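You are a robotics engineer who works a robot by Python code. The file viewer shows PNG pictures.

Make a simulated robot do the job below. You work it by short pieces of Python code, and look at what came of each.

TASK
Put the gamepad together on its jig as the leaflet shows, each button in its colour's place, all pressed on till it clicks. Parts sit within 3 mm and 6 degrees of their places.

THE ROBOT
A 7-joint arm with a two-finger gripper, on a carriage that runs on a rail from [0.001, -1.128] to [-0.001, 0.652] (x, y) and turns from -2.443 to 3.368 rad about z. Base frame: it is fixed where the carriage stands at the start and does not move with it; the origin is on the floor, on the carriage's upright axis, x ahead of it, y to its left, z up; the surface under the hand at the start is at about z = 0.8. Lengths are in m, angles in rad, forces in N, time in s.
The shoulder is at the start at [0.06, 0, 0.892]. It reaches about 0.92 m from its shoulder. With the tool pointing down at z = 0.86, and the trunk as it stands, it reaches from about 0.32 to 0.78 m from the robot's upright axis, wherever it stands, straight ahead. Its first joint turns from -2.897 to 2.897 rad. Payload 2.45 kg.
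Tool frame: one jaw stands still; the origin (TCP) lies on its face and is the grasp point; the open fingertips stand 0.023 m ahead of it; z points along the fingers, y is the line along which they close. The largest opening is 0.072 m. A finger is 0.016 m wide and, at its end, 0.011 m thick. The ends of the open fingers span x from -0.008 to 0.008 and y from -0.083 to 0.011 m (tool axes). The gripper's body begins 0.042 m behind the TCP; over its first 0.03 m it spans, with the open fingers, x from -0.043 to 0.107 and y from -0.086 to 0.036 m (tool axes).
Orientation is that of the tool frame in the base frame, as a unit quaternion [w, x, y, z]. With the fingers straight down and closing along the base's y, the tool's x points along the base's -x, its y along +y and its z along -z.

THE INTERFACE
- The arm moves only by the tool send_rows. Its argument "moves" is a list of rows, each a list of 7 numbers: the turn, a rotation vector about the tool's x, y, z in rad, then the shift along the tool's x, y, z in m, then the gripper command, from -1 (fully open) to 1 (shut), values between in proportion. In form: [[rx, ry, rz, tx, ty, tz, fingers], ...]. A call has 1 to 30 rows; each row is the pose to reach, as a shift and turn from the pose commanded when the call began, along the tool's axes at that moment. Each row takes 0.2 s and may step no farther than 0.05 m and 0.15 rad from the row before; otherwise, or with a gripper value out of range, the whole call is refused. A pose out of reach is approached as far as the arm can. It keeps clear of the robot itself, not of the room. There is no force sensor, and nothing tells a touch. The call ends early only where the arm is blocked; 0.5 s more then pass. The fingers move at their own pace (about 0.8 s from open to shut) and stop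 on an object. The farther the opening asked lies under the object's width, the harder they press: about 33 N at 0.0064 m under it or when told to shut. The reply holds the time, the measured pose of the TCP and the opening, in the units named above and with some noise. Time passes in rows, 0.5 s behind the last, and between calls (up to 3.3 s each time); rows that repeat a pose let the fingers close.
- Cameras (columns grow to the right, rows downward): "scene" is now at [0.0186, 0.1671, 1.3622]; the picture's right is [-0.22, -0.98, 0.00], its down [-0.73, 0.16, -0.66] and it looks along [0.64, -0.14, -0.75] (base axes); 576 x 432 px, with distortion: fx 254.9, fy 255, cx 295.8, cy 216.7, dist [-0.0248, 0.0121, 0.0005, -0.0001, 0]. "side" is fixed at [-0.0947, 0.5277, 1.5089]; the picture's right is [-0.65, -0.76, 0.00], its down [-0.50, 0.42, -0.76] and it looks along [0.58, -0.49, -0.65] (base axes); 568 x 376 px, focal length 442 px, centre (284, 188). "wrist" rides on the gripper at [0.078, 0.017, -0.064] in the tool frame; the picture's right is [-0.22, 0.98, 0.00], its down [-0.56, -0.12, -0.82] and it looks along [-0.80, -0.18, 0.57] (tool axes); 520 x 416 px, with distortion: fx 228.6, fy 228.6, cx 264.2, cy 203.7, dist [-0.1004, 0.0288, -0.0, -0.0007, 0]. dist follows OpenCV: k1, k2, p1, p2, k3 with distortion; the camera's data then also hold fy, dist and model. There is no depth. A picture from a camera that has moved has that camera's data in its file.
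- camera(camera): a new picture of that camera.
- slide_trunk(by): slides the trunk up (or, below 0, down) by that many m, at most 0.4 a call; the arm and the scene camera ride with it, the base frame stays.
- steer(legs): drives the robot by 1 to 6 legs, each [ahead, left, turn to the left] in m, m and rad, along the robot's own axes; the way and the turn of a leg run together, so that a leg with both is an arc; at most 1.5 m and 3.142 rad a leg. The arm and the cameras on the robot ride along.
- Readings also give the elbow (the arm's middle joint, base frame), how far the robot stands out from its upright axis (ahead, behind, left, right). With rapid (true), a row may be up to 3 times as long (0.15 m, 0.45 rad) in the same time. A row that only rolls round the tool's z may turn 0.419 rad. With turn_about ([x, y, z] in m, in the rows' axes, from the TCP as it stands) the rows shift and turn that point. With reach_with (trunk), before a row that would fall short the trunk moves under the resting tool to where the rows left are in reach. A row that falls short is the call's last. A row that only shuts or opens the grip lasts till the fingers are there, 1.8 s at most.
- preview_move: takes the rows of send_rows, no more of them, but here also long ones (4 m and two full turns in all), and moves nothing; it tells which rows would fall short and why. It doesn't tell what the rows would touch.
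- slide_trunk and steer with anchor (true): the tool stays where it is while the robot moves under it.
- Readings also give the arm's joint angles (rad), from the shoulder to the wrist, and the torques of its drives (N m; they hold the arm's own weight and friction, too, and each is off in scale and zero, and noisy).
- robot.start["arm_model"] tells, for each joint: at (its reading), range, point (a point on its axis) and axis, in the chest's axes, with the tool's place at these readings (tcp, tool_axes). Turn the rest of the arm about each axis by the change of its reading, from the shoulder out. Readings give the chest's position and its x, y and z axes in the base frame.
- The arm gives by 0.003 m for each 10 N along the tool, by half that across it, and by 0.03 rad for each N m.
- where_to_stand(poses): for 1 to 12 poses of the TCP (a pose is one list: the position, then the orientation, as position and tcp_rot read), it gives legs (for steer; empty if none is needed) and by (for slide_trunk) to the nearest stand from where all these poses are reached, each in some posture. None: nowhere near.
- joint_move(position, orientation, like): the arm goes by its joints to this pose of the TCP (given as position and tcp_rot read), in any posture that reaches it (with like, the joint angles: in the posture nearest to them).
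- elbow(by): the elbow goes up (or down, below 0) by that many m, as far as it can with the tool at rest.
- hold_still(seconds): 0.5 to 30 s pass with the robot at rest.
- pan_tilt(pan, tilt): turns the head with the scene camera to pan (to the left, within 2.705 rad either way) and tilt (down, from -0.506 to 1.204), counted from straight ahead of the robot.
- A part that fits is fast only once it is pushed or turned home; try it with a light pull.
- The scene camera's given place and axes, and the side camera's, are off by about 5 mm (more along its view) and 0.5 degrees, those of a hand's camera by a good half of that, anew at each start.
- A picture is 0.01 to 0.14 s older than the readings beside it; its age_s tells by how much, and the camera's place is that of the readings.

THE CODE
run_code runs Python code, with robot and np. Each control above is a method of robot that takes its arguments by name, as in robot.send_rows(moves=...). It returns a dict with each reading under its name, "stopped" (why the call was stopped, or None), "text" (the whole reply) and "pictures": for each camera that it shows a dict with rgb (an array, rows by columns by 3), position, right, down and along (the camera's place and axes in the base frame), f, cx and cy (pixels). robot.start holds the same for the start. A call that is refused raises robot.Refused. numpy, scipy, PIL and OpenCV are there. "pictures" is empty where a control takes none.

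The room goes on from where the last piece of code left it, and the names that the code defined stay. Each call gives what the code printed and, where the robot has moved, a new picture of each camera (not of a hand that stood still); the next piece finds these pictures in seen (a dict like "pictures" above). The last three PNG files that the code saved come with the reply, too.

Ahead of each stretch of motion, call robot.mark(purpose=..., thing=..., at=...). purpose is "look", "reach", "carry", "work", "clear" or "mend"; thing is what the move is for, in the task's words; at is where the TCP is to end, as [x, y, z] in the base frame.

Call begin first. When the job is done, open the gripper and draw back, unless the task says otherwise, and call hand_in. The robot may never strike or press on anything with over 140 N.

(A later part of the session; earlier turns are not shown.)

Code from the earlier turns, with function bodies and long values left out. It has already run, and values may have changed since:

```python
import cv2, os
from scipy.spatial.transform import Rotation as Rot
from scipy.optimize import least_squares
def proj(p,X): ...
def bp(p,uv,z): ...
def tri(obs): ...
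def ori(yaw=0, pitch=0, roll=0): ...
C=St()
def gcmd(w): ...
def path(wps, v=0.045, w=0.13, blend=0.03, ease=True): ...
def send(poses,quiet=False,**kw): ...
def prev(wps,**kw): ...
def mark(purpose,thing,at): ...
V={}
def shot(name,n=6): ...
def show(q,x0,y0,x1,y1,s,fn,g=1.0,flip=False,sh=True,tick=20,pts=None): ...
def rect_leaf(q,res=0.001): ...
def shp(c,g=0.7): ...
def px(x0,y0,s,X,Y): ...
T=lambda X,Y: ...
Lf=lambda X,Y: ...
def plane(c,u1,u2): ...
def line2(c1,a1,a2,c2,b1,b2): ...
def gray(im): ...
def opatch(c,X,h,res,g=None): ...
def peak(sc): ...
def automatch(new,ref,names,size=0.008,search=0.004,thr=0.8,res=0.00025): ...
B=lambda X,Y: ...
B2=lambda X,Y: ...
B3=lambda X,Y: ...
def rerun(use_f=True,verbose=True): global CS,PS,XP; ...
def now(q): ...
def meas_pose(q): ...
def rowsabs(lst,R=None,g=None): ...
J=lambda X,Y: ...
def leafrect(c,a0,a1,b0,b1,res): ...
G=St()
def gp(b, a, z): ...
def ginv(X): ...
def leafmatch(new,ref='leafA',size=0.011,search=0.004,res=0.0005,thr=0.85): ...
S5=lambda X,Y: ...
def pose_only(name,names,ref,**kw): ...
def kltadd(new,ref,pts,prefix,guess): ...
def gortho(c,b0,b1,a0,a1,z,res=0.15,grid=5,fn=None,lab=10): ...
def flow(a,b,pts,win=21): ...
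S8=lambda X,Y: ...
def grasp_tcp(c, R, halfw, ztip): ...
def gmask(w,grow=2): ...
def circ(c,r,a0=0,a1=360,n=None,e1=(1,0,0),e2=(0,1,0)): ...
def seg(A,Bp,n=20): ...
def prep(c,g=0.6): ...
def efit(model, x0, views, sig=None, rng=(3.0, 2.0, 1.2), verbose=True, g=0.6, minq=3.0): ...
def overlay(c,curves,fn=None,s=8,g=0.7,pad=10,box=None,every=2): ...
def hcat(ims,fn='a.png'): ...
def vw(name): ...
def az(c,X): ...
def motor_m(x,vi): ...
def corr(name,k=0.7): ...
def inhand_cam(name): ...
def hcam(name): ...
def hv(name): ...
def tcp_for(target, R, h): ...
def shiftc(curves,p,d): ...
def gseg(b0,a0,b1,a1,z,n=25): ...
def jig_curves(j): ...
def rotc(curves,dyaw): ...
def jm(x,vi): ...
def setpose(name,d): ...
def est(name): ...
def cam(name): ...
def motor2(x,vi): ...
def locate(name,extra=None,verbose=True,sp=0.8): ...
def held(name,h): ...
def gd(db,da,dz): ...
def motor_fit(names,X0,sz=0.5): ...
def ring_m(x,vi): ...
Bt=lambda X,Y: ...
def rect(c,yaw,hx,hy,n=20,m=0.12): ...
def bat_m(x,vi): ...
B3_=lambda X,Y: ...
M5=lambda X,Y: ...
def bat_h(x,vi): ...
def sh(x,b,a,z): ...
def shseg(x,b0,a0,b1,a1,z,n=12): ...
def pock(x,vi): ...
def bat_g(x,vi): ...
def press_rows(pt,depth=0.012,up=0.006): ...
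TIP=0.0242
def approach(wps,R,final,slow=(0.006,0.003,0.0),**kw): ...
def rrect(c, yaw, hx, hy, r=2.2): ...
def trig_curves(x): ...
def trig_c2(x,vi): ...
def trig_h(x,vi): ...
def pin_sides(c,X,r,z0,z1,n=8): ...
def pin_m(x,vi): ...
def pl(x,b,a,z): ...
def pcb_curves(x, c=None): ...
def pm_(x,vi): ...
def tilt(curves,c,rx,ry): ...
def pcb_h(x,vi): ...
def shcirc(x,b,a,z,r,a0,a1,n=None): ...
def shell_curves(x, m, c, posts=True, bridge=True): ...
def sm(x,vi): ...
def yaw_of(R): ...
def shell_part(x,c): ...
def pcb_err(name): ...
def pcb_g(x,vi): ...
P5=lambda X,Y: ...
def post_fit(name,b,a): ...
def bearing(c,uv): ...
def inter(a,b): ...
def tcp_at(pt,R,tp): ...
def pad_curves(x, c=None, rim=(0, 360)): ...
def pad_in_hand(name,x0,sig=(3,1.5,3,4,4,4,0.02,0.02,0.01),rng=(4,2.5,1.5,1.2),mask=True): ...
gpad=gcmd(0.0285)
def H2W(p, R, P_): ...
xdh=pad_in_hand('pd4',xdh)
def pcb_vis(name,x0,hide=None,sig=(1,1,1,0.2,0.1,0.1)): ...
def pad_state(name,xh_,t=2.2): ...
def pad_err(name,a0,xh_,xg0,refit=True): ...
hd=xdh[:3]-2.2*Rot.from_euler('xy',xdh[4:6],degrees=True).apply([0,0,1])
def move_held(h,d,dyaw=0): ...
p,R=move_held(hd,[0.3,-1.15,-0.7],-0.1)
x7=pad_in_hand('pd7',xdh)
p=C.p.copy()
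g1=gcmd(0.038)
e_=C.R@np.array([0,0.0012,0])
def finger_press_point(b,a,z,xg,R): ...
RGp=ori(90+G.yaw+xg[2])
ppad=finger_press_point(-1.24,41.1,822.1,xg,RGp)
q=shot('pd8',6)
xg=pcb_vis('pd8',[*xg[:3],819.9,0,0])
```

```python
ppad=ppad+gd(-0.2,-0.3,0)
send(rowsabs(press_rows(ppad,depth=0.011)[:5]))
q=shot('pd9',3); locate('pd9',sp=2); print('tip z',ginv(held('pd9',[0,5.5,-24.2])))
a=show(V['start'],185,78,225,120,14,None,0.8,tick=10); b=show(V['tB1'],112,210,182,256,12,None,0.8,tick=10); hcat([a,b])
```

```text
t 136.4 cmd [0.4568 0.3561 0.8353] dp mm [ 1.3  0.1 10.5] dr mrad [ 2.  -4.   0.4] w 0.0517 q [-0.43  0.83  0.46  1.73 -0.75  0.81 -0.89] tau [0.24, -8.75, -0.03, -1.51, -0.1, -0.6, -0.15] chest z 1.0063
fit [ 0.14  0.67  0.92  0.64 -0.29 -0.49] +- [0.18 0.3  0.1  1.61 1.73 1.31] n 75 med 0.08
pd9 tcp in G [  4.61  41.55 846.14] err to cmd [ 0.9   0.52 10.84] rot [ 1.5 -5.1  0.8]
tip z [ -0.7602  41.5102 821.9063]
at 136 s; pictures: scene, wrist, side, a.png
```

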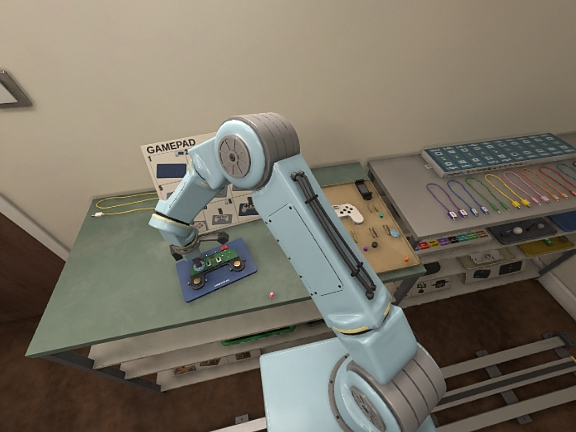

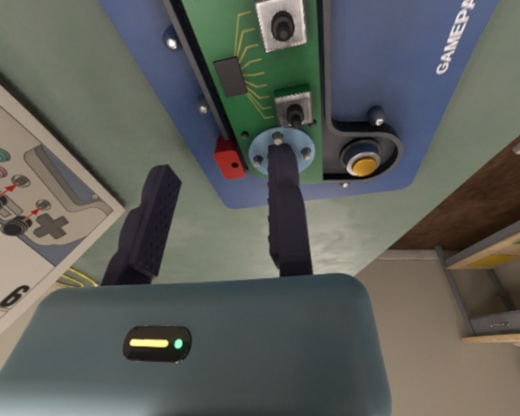

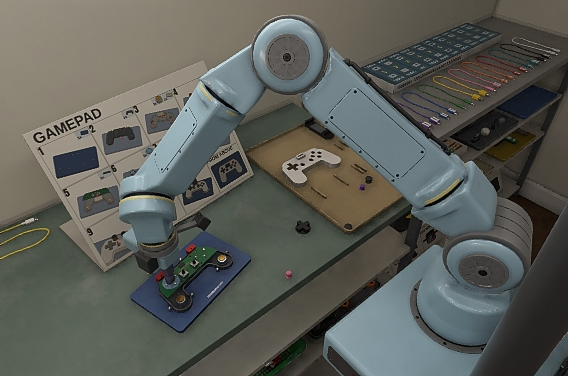

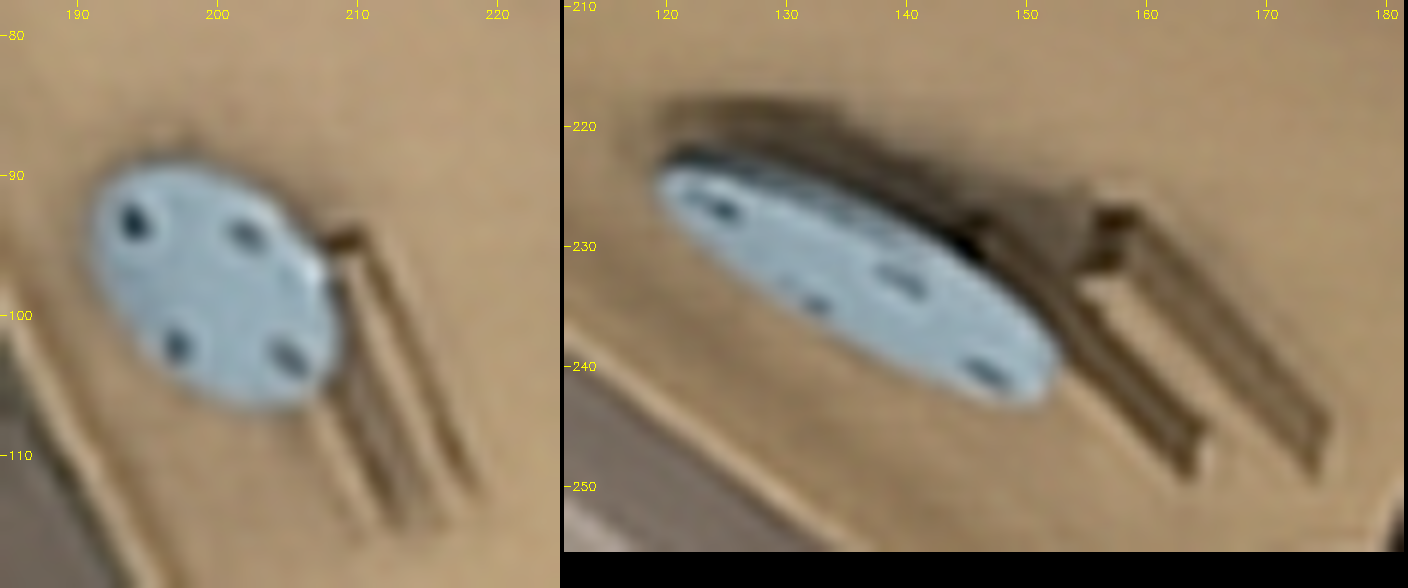

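```python
cs_,ct=cam('start'),cam('tB1')
ha=np.array([(194.0,93.3),(202.0,94.3),(205.1,103.2),(197.1,102.3)]); hb_=np.array([(124.2,226.9),(139.5,233.0),(146.8,240.6),(132.5,234.8)])
def holes(x): return tilt([np.array(x[:3])*1e-3+0.012*np.array([[np.cos(a),np.sin(a),0] for a in np.radians(x[3]+90*np.arange(4))])],x[:3],x[4],x[5])[0]
s=least_squares(lambda x:np.r_[(proj(cs_,holes(x))-ha[[2,3,0,1]][[0,3,2,1]]).ravel(),(proj(ct,holes(x))-hb_[[2,3,0,1]][[0,3,2,1]]).ravel()],[455,-262,808,30,15,0]); print(s.x,np.round(s.fun,1))
x2=efit(lambda x,vi:pad_curves(x),[*s.x,16.5,2.15,2],[vw('start'),vw('tB1')],sig=[2,2,2,5,5,5,0.01,0.01,0.01],rng=(1.5,1.2))
for nm,a,b in [('rib1 near top',px(185,78,14,350,255),px(112,210,12,1100-564,280)),('rib1 far top',px(185,78,14,455,520),px(112,210,12,1305-564,485)),('rib2 far top',px(185,78,14,375,535),px(112,210,12,1180-564,490))]:
    print(nm,*tri([(cs_,a),(ct,b)]))
print('rim',bp(cs_,np.array([px(185,78,14,20,350),px(185,78,14,140,580)]),0.8135))
```

```text
[ 448.88   -260.0001  811.6122   38.4264   19.9231   -0.0766] [-0.7 -0.3 -0.7 -0.2 -1.1  0.1 -0.9 -0.2  0.6  0.3  0.5  0.2  0.4 -0.1  0.3  0. ]
fit [ 449.2  -257.96  812.16   35.99   16.09   -1.43   16.5     2.15    2.  ] +- [0.23 0.22 0.2  1.31 0.55 0.51 0.01 0.01 0.01] n 197 med 0.26
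rib1 near top [ 0.4496 -0.2406  0.8105] [array([-0.15, -0.03]), array([0.3 , 0.04])]
rib1 far top [ 0.4882 -0.241   0.8104] [array([0.39, 0.05]), array([-0.7 , -0.06])]
rib2 far top [ 0.4874 -0.252   0.8111] [array([0.33, 0.05]), array([-0.59, -0.06])]
rim [[ 0.45   -0.2846  0.8135]
 [ 0.4846 -0.2849  0.8135]]
at 136 s; pictures: none, as the robot has not moved
```

```python
mark('clear','rubber pad',ppad+[0,0,TIP+0.03])
send(rowsabs([ppad+[0,0,TIP-0.004],ppad+[0,0,TIP+0.004],ppad+[0,0,TIP+0.018]]),quiet=True)
R2=ori(90,20); c2_=np.array([0.4492,-0.2595,0.8117])
pg=tcp_at(c2_,R2,[-0.003,-0.0205,TIP-0.003]); ph=pg-R2[:,2]*0.012
wps=[(C.p+[0,-0.04,0.025],None,None),(ph+[0,0.03,0.05],R2,gcmd(0.043))]
prev(wps+[(ph,R2,None),(pg,R2,None)])
mark('reach','rubber pad',pg)
send(approach(wps,R2,ph,blend=0.04))
q=shot('pe1',8); now(q)
c1=cam('pe1')
show(q,150,70,330,220,7,'a.png',0.7,tick=10,pts=proj(c1,np.vstack(pad_curves([*(c2_*1e3),37,19,0,16.5,2.15,2])))[::3]);
```

```text
17 every row is in reach
t 141.5 cmd [ 0.4287 -0.2737  0.8419] dp mm [ 1.3  0.1 -0.1] dr mrad [ 0.5 -0.2  1.4] w 0.0432 q [ 1.24  0.9   0.73  1.87 -0.64  0.93 -2.17] tau [0.25, -17.67, 5.76, -4.57, 0.15, 0.03, -0.12] chest z 1.0061
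picture reading dp [ 0.3 -0.8  1. ] dr [1.  1.9 0.5]
at 142 s; pictures: scene, wrist, side, a.png
```

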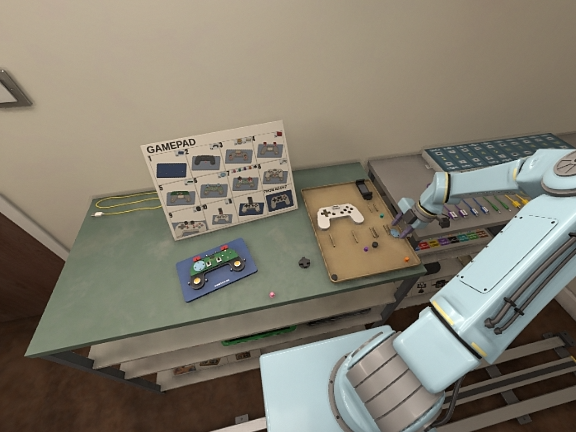

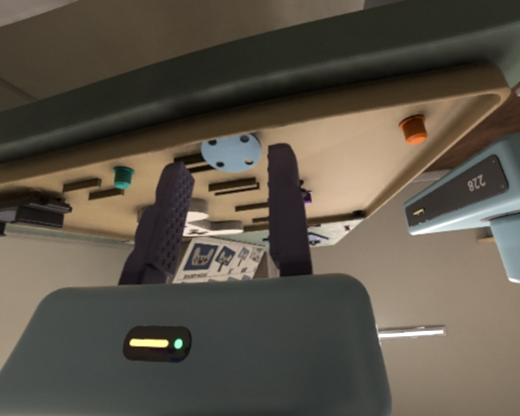

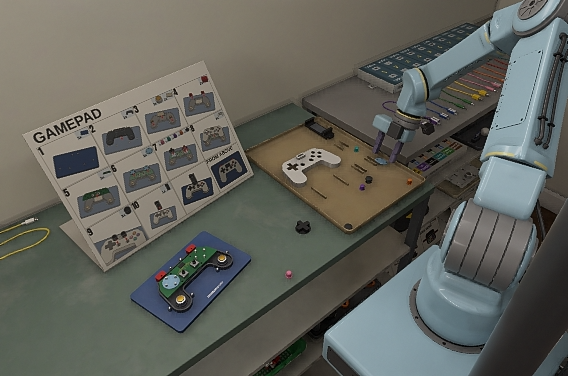

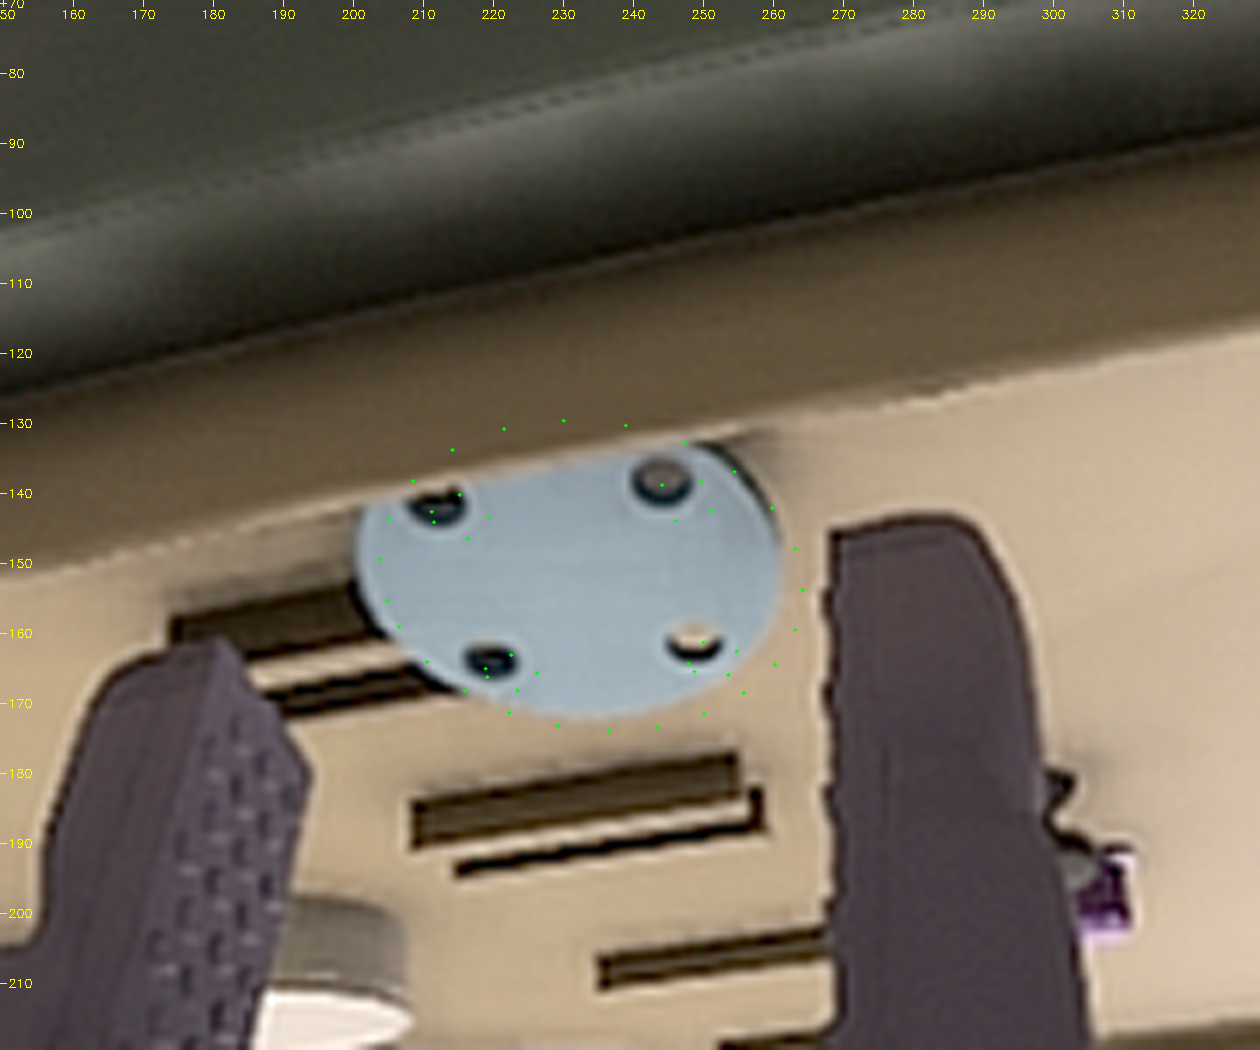

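```python
E1=lambda X,Y:px(150,70,7,X,Y)
hc_=np.array([E1(491,661),E1(694,644),E1(662,482),E1(437,505)])
s=least_squares(lambda x:np.r_[(proj(c1,holes(x))-hc_).ravel(),(x[2]-811.5)/3],[450,-260,811.5,38,20,0]); print(s.x,np.round(s.fun,1))
m1=gmask(V['pe1']['w']).astype(np.uint8); cv2.fillPoly(m1,[np.array([(100,0),(400,0),(400,108),(100,164)])],1); m1=m1>0
vs=['pe1','start','tB1']
def m2(x,vi): return shiftc(pad_curves([*x[:6],16.5,2.15,2]),est(vs[vi])[0],[0]*6 if vi==0 else [*x[3+3*vi:6+3*vi],0,0,0])
x2=efit(m2,[*s.x,0,0,0,0,0,0],[(c1,m1),vw('start'),vw('tB1')],sig=[3,3,3,5,5,5]+[1]*6,rng=(2.5,1.5,1.2))
for nm,a,b in [('rib2 top near edge',E1(250,658),E1(390,638)),('rib2 base',E1(175,618),E1(355,582))]:
    print(nm,[bp(c1,np.array([a,b]),z)[:,1] for z in (0.803,0.809,0.810)])
print('rib far end',bp(c1,E1(170,620),0.803))
overlay(c1,m2(x2,0),'a.png',s=8,every=1);
```

```text
[ 450.4017 -261.0376  810.98     36.741    18.3197   -1.5166] [-0.   0.1  0.  -0.1  0.1  0.1 -0.1 -0.1 -0.2]
fit [ 450.59 -260.52  810.82   36.66   18.34   -1.4     0.27   -1.58    0.9     0.5     1.      0.  ] +- [0.13 0.4  0.22 0.52 0.4  0.36 0.44 0.56 0.84 0.73 0.66 0.45] n 302 med 0.20
rib2 top near edge [array([-0.2432, -0.2421]), array([-0.254, -0.253]), array([-0.2558, -0.2548])]
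rib2 base [array([-0.2529, -0.253 ]), array([-0.2629, -0.263 ]), array([-0.2645, -0.2647])]
rib far end [ 0.4913 -0.2527  0.803 ]
at 142 s; pictures: a.png
```

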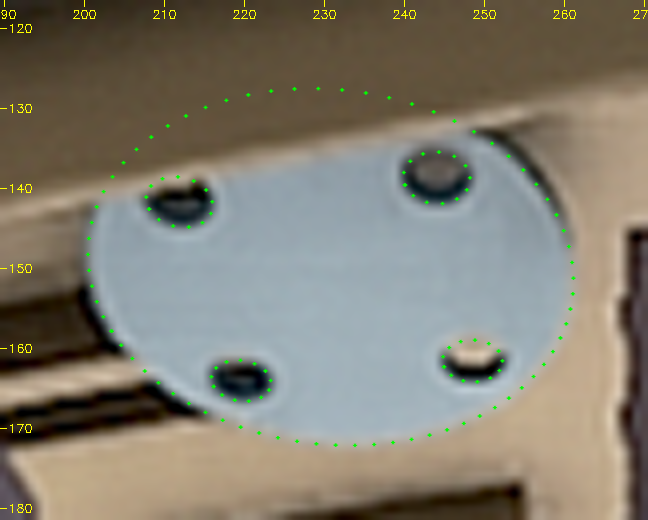

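```python
R2=ori(90,18.3); c2_=np.array([0.4506,-0.2595,0.8102])
pg=tcp_at(c2_,R2,[-0.004,-0.0179,TIP-0.0028])+corr('pe1',0.4)
send(rowsabs([pg-R2[:,2]*0.007,pg-R2[:,2]*0.003,pg],R=R2))
q=shot('pe2',4); now(q)
hc=hcam('pe2'); 
def pad_h_guess(name,c,yaw,rx,ry):
    p,R=est(name); Rh=(R*[-1,1,-1]).T; M=Rh@Rot.from_euler('xy',[rx,ry],degrees=True).as_matrix()@Rot.from_euler('z',yaw,degrees=True).as_matrix()
    z_,x_,y_=Rot.from_matrix(M).as_euler('zxy',degrees=True); return [*(Rh@(c-p)*1e3),z_%90,x_,y_,16.5,2.15,2]
x0=pad_h_guess('pe2',c2_,36.7,18.3,-1.4); print(np.round(x0,1))
xeh=pad_in_hand('pe2',x0,sig=(2,1.5,2,4,2,2,0.02,0.02,0.01))
overlay(hc,pad_curves(xeh),'a.png',s=8,every=1,pad=25);
```

```text
t 142.3 cmd [ 0.4326 -0.2699  0.8291] dp mm [ 0.8 -1.2  1.3] dr mrad [ 0.2 -4.6  2.1] w 0.0432 q [ 1.21  0.91  0.7   1.88 -0.65  0.87 -2.12] tau [-1.28, -16.15, 5.4, -2.83, 0.26, 0.09, -0.15] chest z 1.0061
picture reading dp [-0.3 -0.5  1.7] dr [ 0.3 -5.1  1.7]
[  4.  -17.9 -22.2  37.   -1.1   0.   16.5   2.2   2. ]
fit [  3.14 -17.1  -22.1   37.26  -0.7   -0.3   16.5    2.15   2.  ] +- [0.49 0.22 0.5  0.5  0.55 0.52 0.02 0.02 0.01] n 91 med 0.21
at 142 s; pictures: scene, wrist, side, a.png
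```

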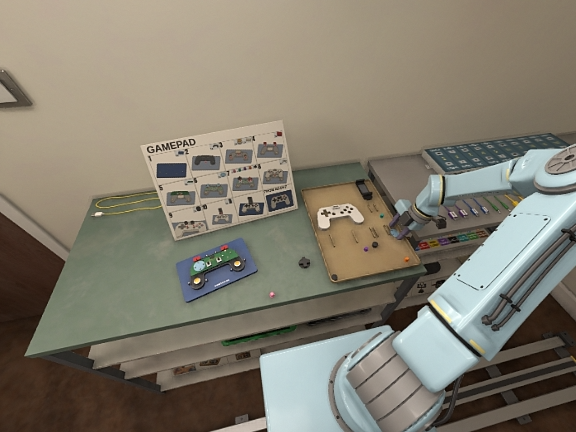

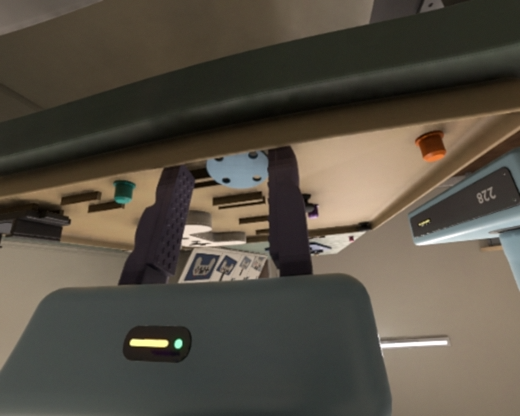

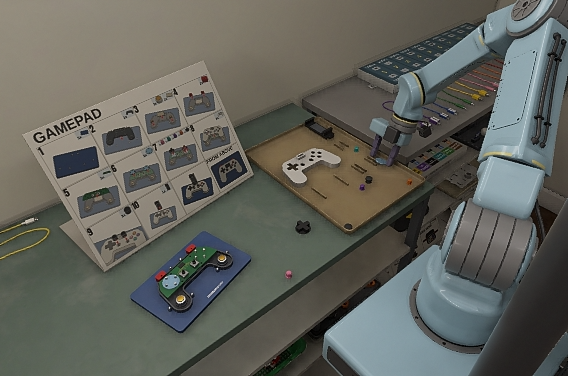

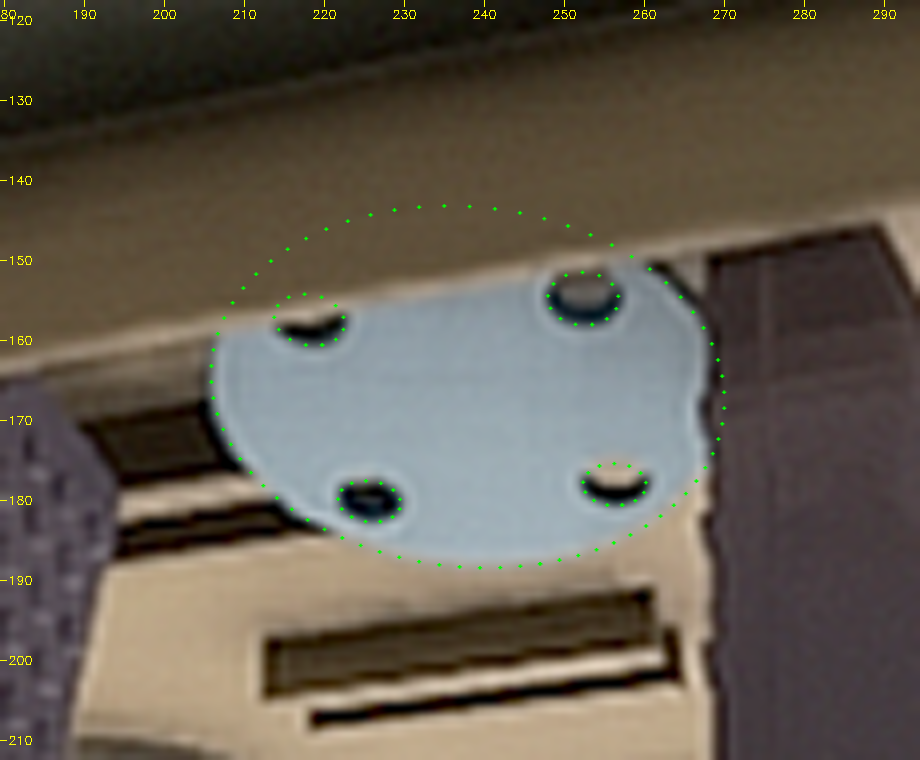

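```python
print(list(V.keys())[-8:])
k=list(V.keys())[-1]
show(V[k],0,0,520,416,2,'a.png',0.8)
print(np.round(C.R,3), TIP)
```

```text
['pd4', 'pd5', 'pd6', 'pd7', 'pd8', 'pd9', 'pe1', 'pe2']
[[-0.    -1.     0.   ]
 [-0.949  0.     0.314]
 [-0.314  0.    -0.949]] 0.0242
at 142 s; pictures: a.png
```

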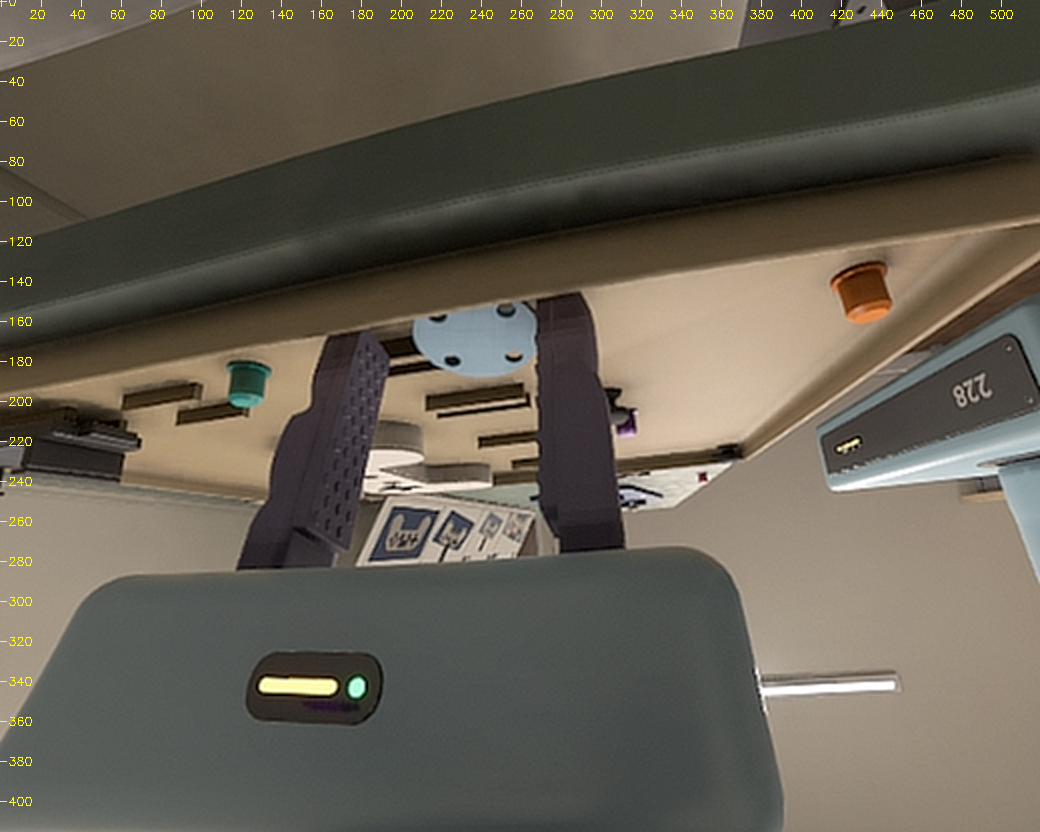

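```python
mark('reach','rubber pad',C.p)
p0=C.p.copy()
send(rowsabs([[*p0,gcmd(0.037)],[*p0,gpad],[*p0,gpad]]))
mark('carry','rubber pad',gp(-1.24,-41.1,0.848))
send(rowsabs([[*(p0+[0,0.0005,0.003])],[*(p0+[0,0.002,0.009])]]))
shot('pe3')
xeh2=pad_in_hand('pe3',xeh)
overlay(hcam('pe3'),pad_curves(xeh2),'a.png',s=8,pad=25)
```

```text
t 143.5 cmd [ 0.4326 -0.2699  0.8291] dp mm [0.8 1.  1.6] dr mrad [-4.2 -5.4 -2.3] w 0.0316 q [ 1.2   0.9   0.7   1.89 -0.65  0.86 -2.12] tau [0.76, -16.82, 4.66, -3.71, 0.04, 0.08, -0.16] chest z 1.0061
t 144.3 cmd [ 0.4326 -0.2679  0.8381] dp mm [0.6 0.8 1.2] dr mrad [-4.2 -2.6 -1.8] w 0.0316 q [ 1.21  0.88  0.71  1.89 -0.64  0.88 -2.12] tau [0.93, -17.42, 5.85, -4.62, 0.19, 0.11, -0.21] chest z 1.0061
fit [  0.75 -16.19 -21.67  31.84  -0.37   1.34  16.5    2.15   2.  ] +- [0.5  0.22 0.54 0.44 0.47 0.49 0.02 0.02 0.01] n 94 med 0.09
at 144 s; pictures: scene, wrist, side, a.png
```

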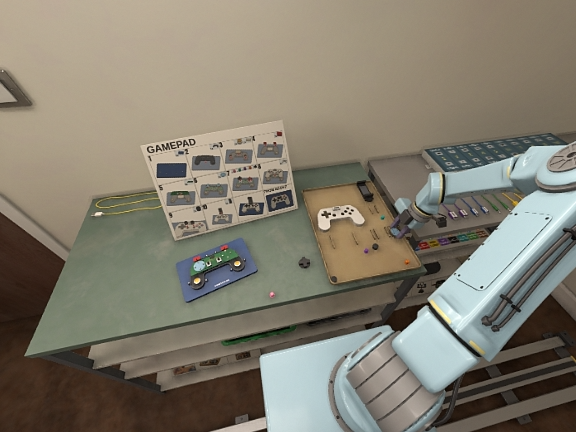

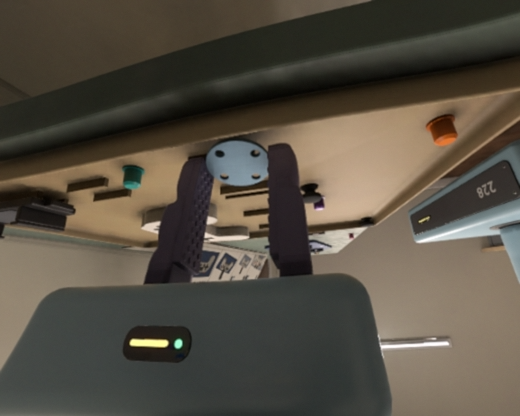

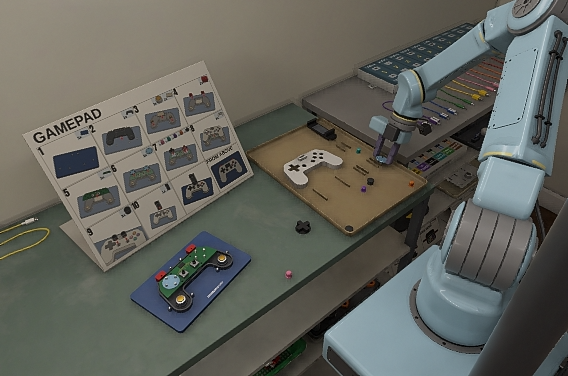

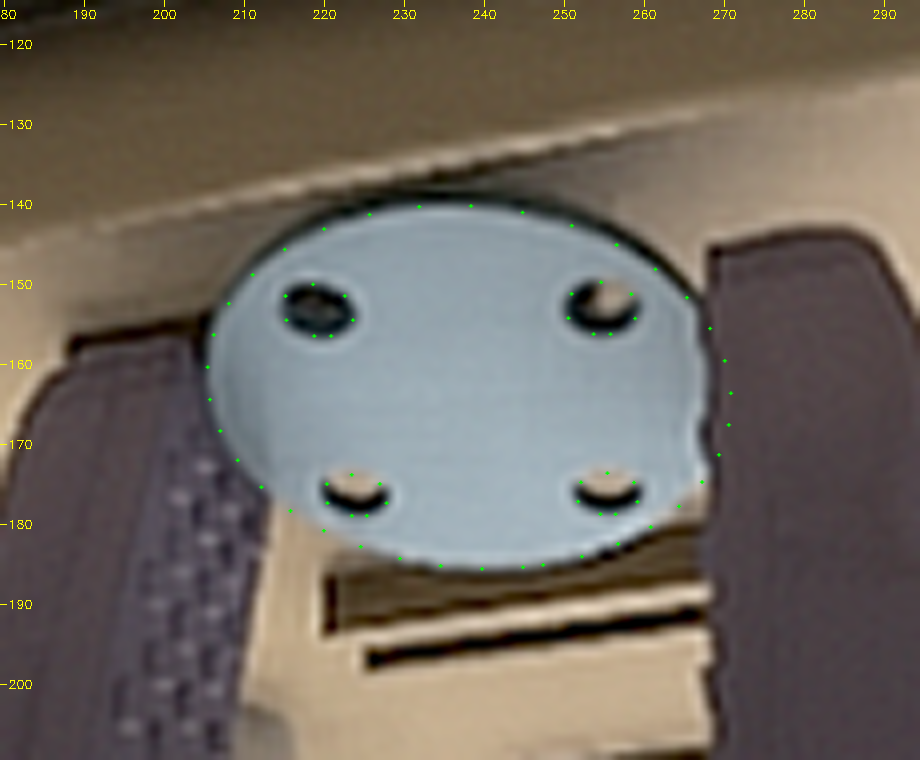

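```python
hpad=xeh2[:3]-np.array([0,0,2.0])
Rp2=ori(G.yaw+0.23-xeh2[3])
tgt=tcp_for(sh(xg,-1.24,-41.1,830.5),Rp2,hpad); print(tgt,yaw_of(Rp2))
wps=[(C.p+[0,0.01,0.035],None,None),(tgt+[0,-0.03,0.035],Rp2,None)]
prev(wps+[(tgt,Rp2,None)])
print(C.log[-1]['q'])
for l in C.log[-22:]: print(np.round(l['cp'],3) if 'cp' in l else '', np.round(l['q'],2), l['chest'][2])
```

```text
[0.4778 0.2917 0.8542] -16.06076897522548
18 every row is in reach
[ 1.208  0.885  0.709  1.894 -0.642  0.878 -2.119]
 [-0.22  0.61  0.65  1.83 -0.74  1.   -1.01] 0.8929
 [-0.22  0.61  0.65  1.83 -0.74  1.01 -1.02] 0.893
 [-0.22  0.61  0.65  1.83 -0.74  1.   -1.01] 0.8932
 [-0.22  0.61  0.65  1.84 -0.75  0.98 -1.  ] 0.8922
 [-0.22  0.61  0.65  1.83 -0.74  1.01 -1.02] 0.8917
 [-0.14  0.51  0.7   1.86 -0.69  1.07 -1.11] 0.8917
 [-0.13  0.51  0.7   1.86 -0.7   1.08 -1.12] 1.0046
 [ 0.17  1.22  0.11  0.76 -0.4   1.14 -0.4 ] 1.0046
 [ 0.18  1.24  0.11  0.75 -0.4   1.13 -0.41] 1.0046
 [ 0.18  1.23  0.11  0.77 -0.4   1.13 -0.41] 1.0046
 [-0.53  0.72  0.29  1.9  -0.46  0.44 -0.14] 1.0067
 [-0.53  0.73  0.3   1.9  -0.47  0.44 -0.15] 1.0067
 [-0.52  0.73  0.3   1.9  -0.47  0.44 -0.15] 1.0067
 [-0.53  0.73  0.29  1.9  -0.47  0.43 -0.14] 1.0066
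 [-0.53  0.72  0.3   1.9  -0.46  0.45 -0.15] 1.0066
 [-0.42  0.82  0.46  1.73 -0.74  0.84 -0.91] 1.0067
 [-0.43  0.83  0.46  1.73 -0.75  0.81 -0.89] 1.0063
 [-0.42  0.8   0.47  1.74 -0.74  0.85 -0.92] 1.0061
 [ 1.24  0.9   0.73  1.87 -0.64  0.93 -2.17] 1.0061
 [ 1.21  0.91  0.7   1.88 -0.65  0.87 -2.12] 1.0061
 [ 1.2   0.9   0.7   1.89 -0.65  0.86 -2.12] 1.0061
 [ 1.21  0.88  0.71  1.89 -0.64  0.88 -2.12] 1.0061
at 144 s; pictures: scene, wrist, side
```

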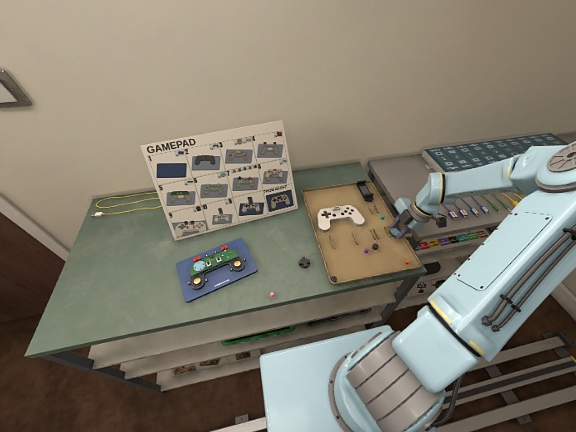

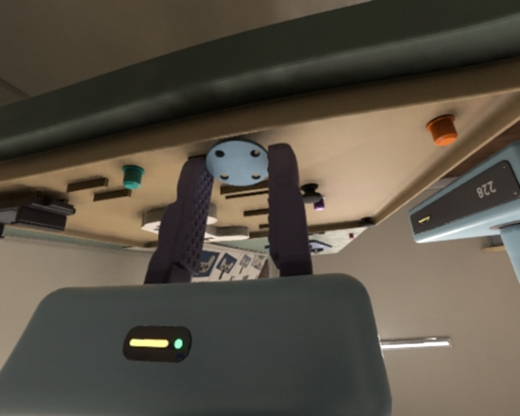

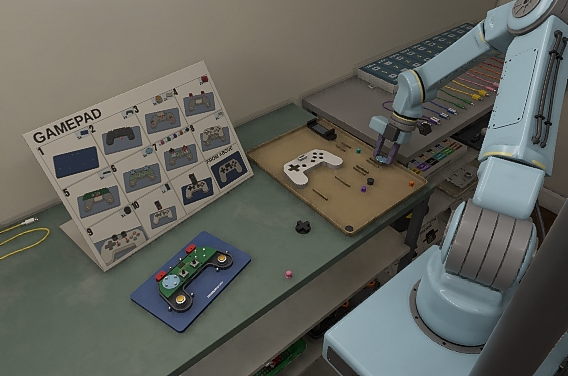

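```python
mark('carry','rubber pad',tgt-[0,0,0.0085])
send(approach(wps,Rp2,tgt,slow=(0.004,0.0)))
shot('pe4')
xeh3=pad_in_hand('pe4',xeh2)
e,ey,xg2=pad_err('pe4',-41.1,xeh3,xg)
overlay(hcam('pe4'),pad_curves(xeh3),'a.png',s=6,pad=45)
```

```text
t 148.7 cmd [0.4778 0.2917 0.8542] dp mm [ 0.8 -0.5  0.4] dr mrad [-0.8 -5.9  1.3] w 0.0316 q [-0.71  0.73 -0.14  1.83 -0.    0.68  0.56] tau [-0.02, -18.8, -2.48, -6.03, -0.08, 0.14, -0.01] chest z 1.0061
fit [ -0.07 -15.97 -21.12  31.72  -0.22   1.94  16.5    2.15   2.  ] +- [0.5  0.2  0.53 0.41 0.45 0.48 0.02 0.02 0.01] n 97 med 0.09
fit [ -0.29   0.64   0.08 820.04   0.02  -0.04] +- [0.08 0.07 0.1  0.15 0.1  0.1 ] n 89 med 0.32
pad - pin tips [0.35 0.31 3.82] yaw 0.11 tilt [ 1.69 -0.38] cmd err [ 0.51 -0.02 -0.14]
at 149 s; pictures: scene, wrist, side, a.png
```

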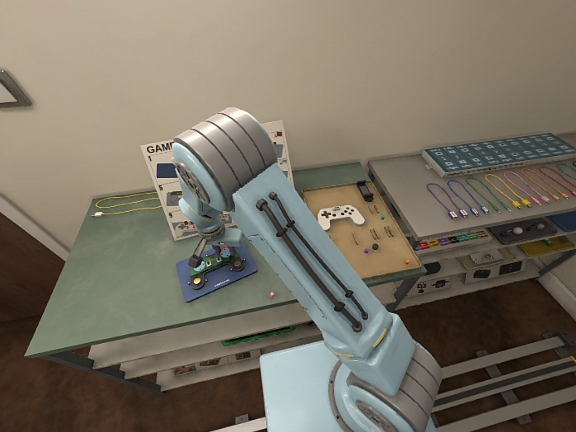

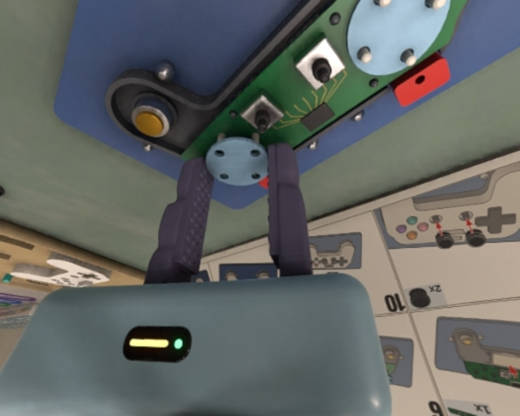

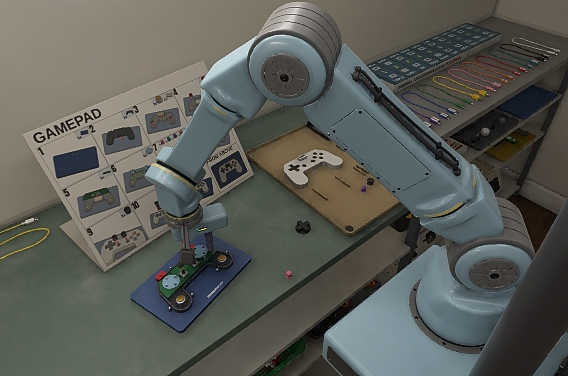

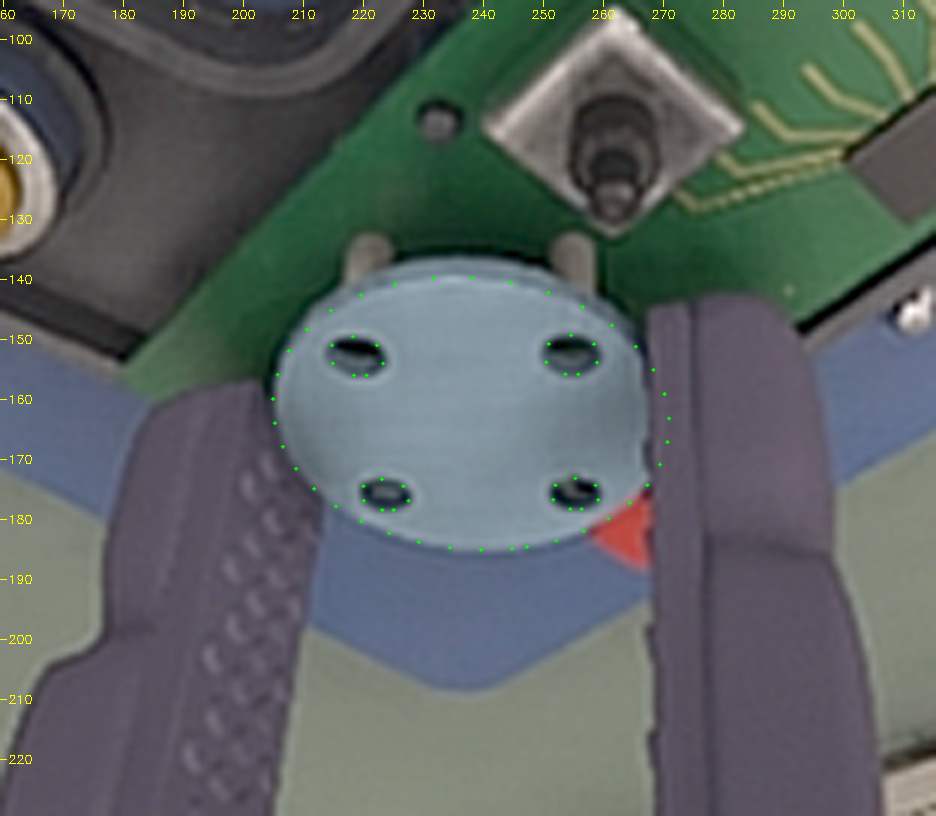

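```python
hp=xeh3[:3]-np.array([0,0,2.0])
p,R=move_held(hp,(-0.4,-0.25,-3.0),-0.1)
send([(p,R,C.g)])
shot('pe5')
xeh4=pad_in_hand('pe5',(xeh3+xeh2)/2)
e,ey,xg2=pad_err('pe5',-41.1,xeh4,xg)
pc=[pin_sides(cam('pe5'),sh(xg2,-1.24+db,-41.1+da,820),0.0018,0.8199,0.826) for db,da in((12,0),(-12,0),(0,12),(0,-12))]
overlay(cam('pe5'),sum(pc,[]),'a.png',s=10,pad=25,every=1)
```

```text
t 149.2 cmd [0.4775 0.2914 0.8512] dp mm [-0.1  1.2 -0.5] dr mrad [-0.8 -5.9  3.1] w 0.0316 q [-0.71  0.74 -0.14  1.83 -0.    0.68  0.56] tau [-0.1, -18.31, -2.76, -5.32, 0.0, 0.08, 0.0] chest z 1.0061
fit [  0.   -16.   -21.23  31.74  -0.4    1.9   16.5    2.15   2.  ] +- [0.52 0.22 0.56 0.43 0.47 0.49 0.02 0.02 0.01] n 90 med 0.10
fit [ -0.25   0.63   0.14 820.03   0.03  -0.05] +- [0.08 0.06 0.09 0.15 0.1  0.1 ] n 99 med 0.37
pad - pin tips [-0.61  0.86  0.97] yaw 0.02 tilt [ 1.71 -0.15] cmd err [-0.02  0.86  0.1 ]
at 149 s; pictures: scene, wrist, side, a.png
```

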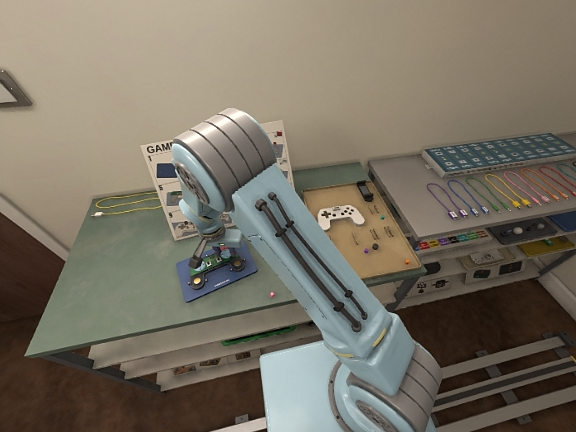

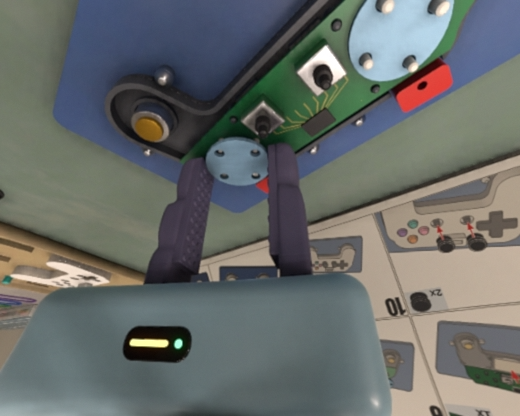

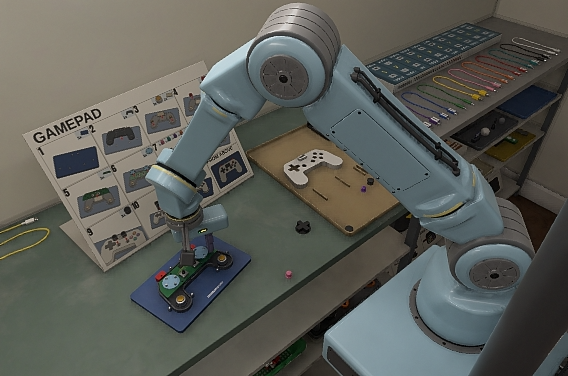

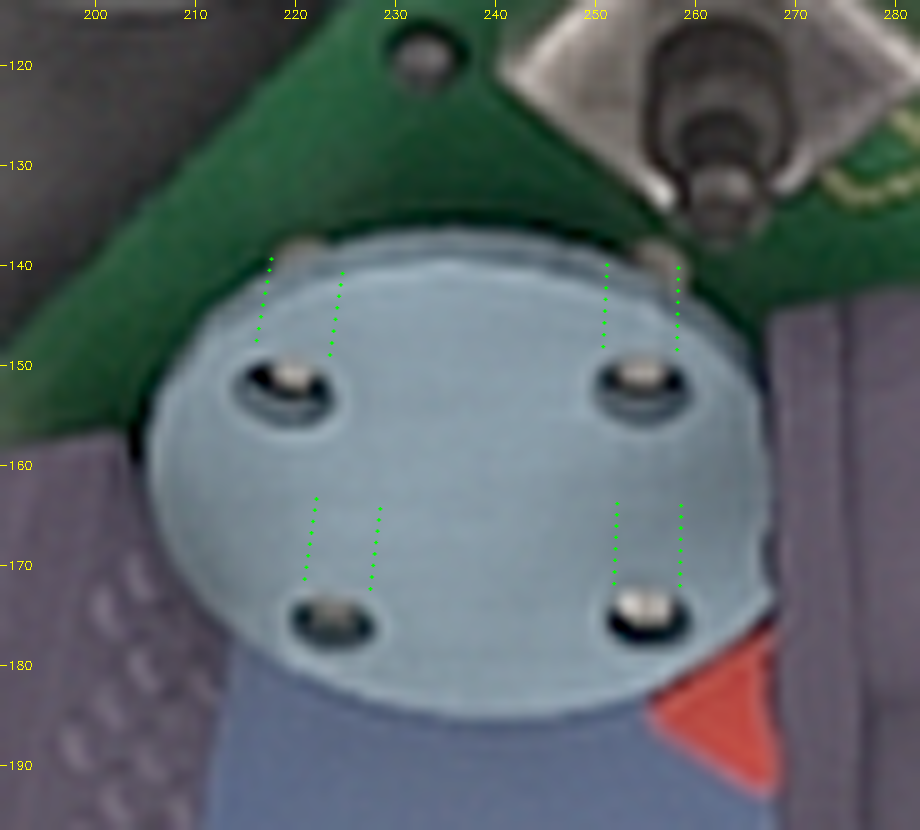

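```python
hp=xeh4[:3]-np.array([0,0,2.0])
p,R=move_held(hp,(0.35,-0.3,-0.6),0)
send([(p,R,C.g),(p-[0,0,0.0012],R,C.g),(p-[0,0,0.003],R,C.g)])
shot('pe6')
xeh5=pad_in_hand('pe6',xeh4)
e,ey,xg2=pad_err('pe6',-41.1,xeh5,xg)
overlay(hcam('pe6'),pad_curves(xeh5),'a.png',s=8,pad=25)
```

```text
t 150.2 cmd [0.478  0.2912 0.8476] dp mm [ 0.5  0.2 -0.6] dr mrad [-0.8 -5.9  3.1] w 0.0316 q [-0.71  0.74 -0.14  1.83  0.    0.67  0.56] tau [0.6, -17.72, -2.51, -5.53, 0.02, 0.01, -0.01] chest z 1.0061
fit [  0.14 -16.17 -21.81  32.44   0.7   -0.42  16.5    2.15   2.  ] +- [0.56 0.26 0.62 0.61 0.58 0.72 0.02 0.02 0.01] n 84 med 0.28
fit [ -0.27   0.63   0.11 820.01   0.02  -0.05] +- [0.08 0.06 0.09 0.14 0.1  0.1 ] n 98 med 0.38
pad - pin tips [ 0.37  0.24 -2.76] yaw 0.76 tilt [-0.8  -0.59] cmd err [0.43 0.76 0.56]
at 150 s; pictures: scene, wrist, side, a.png
```

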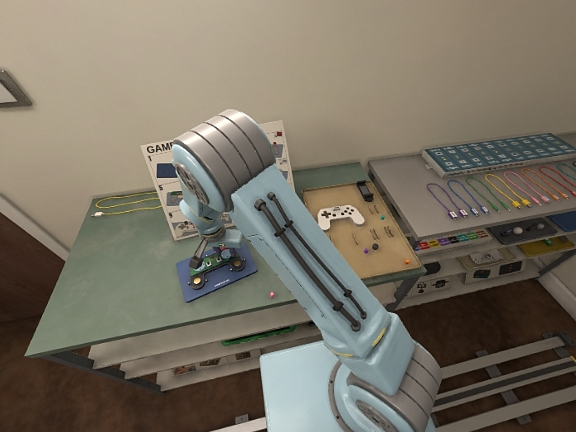

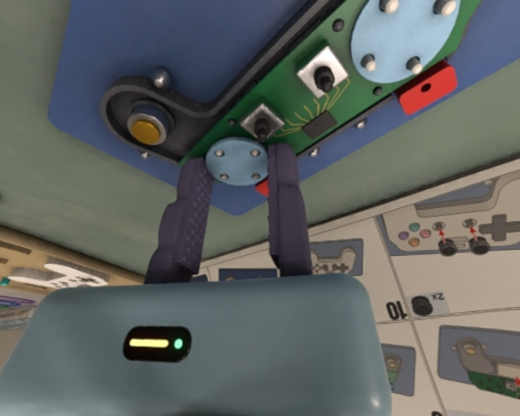

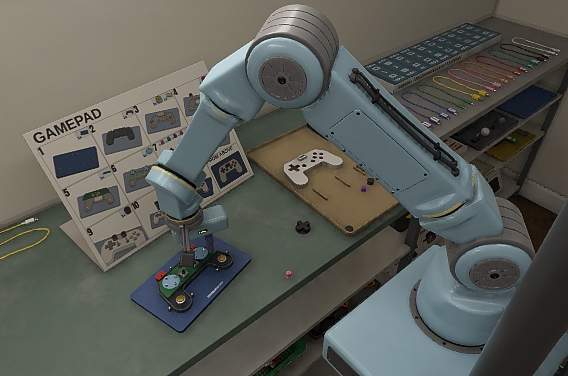

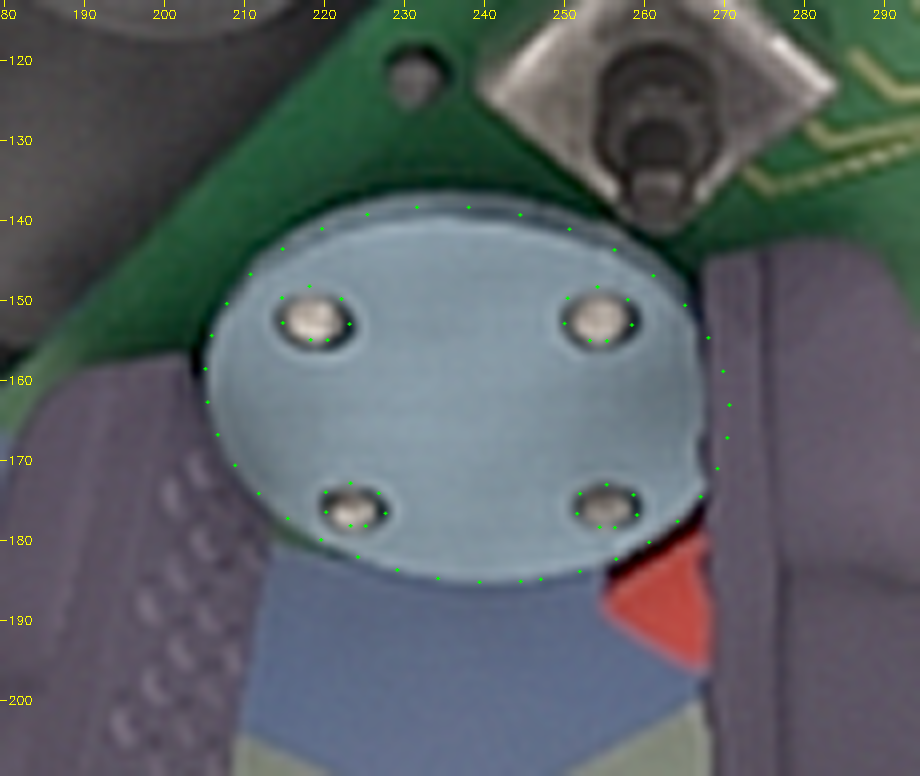

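```python
p=C.p-[0,0,0.0028]
send(rowsabs([[*(p+[0,0,0.001])],[*p],[*p,gcmd(0.040)]]),quiet=True)
Rq=ori(G.yaw+0.1)
pt=finger_press_point(-1.24,-41.1,821.9,xg2,Rq); c=pt+[0,0,TIP]
mark('work','rubber pad',c)
Yv=C.R[:,1]
ps=path([(p+Yv*0.001+[0,0,0.011],None,None),(c+[0,0,0.010],Rq,None)],v=0.02,blend=0.004,ease=False)
send(ps+[(c+[0,0,0.007],Rq,C.g)])
shot('pe7'); locate('pe7',sp=1.2)
print('fingertip centre in G',ginv(est('pe7')[0]+est('pe7')[1]@np.array([0,0.0055,TIP])))
show(V['pe7'],170,80,370,240,5,'a.png',0.8)
```

```text
t 152.7 cmd [0.4751 0.2709 0.8531] dp mm [ 1.  -0.2  1.7] dr mrad [ 1.7  2.3 -2.4] w 0.0394 q [-0.57  0.7   0.01  1.88 -0.17  0.65  0.14] tau [1.04, -17.51, -1.64, -5.91, -0.01, 0.02, 0.01] chest z 1.0061
fit [-0.18  0.44  0.28 -0.25  0.02  0.63] +- [0.36 0.23 0.24 1.51 1.81 1.52] n 62 med 0.06
pe7 tcp in G [ -1.03 -45.55 853.83] err to cmd [0.4  0.42 0.73] rot [ 0.4  2.2 -0.6]
fingertip centre in G [ -1.085  -40.0282 829.6365]
at 153 s; pictures: scene, wrist, side, a.png
```

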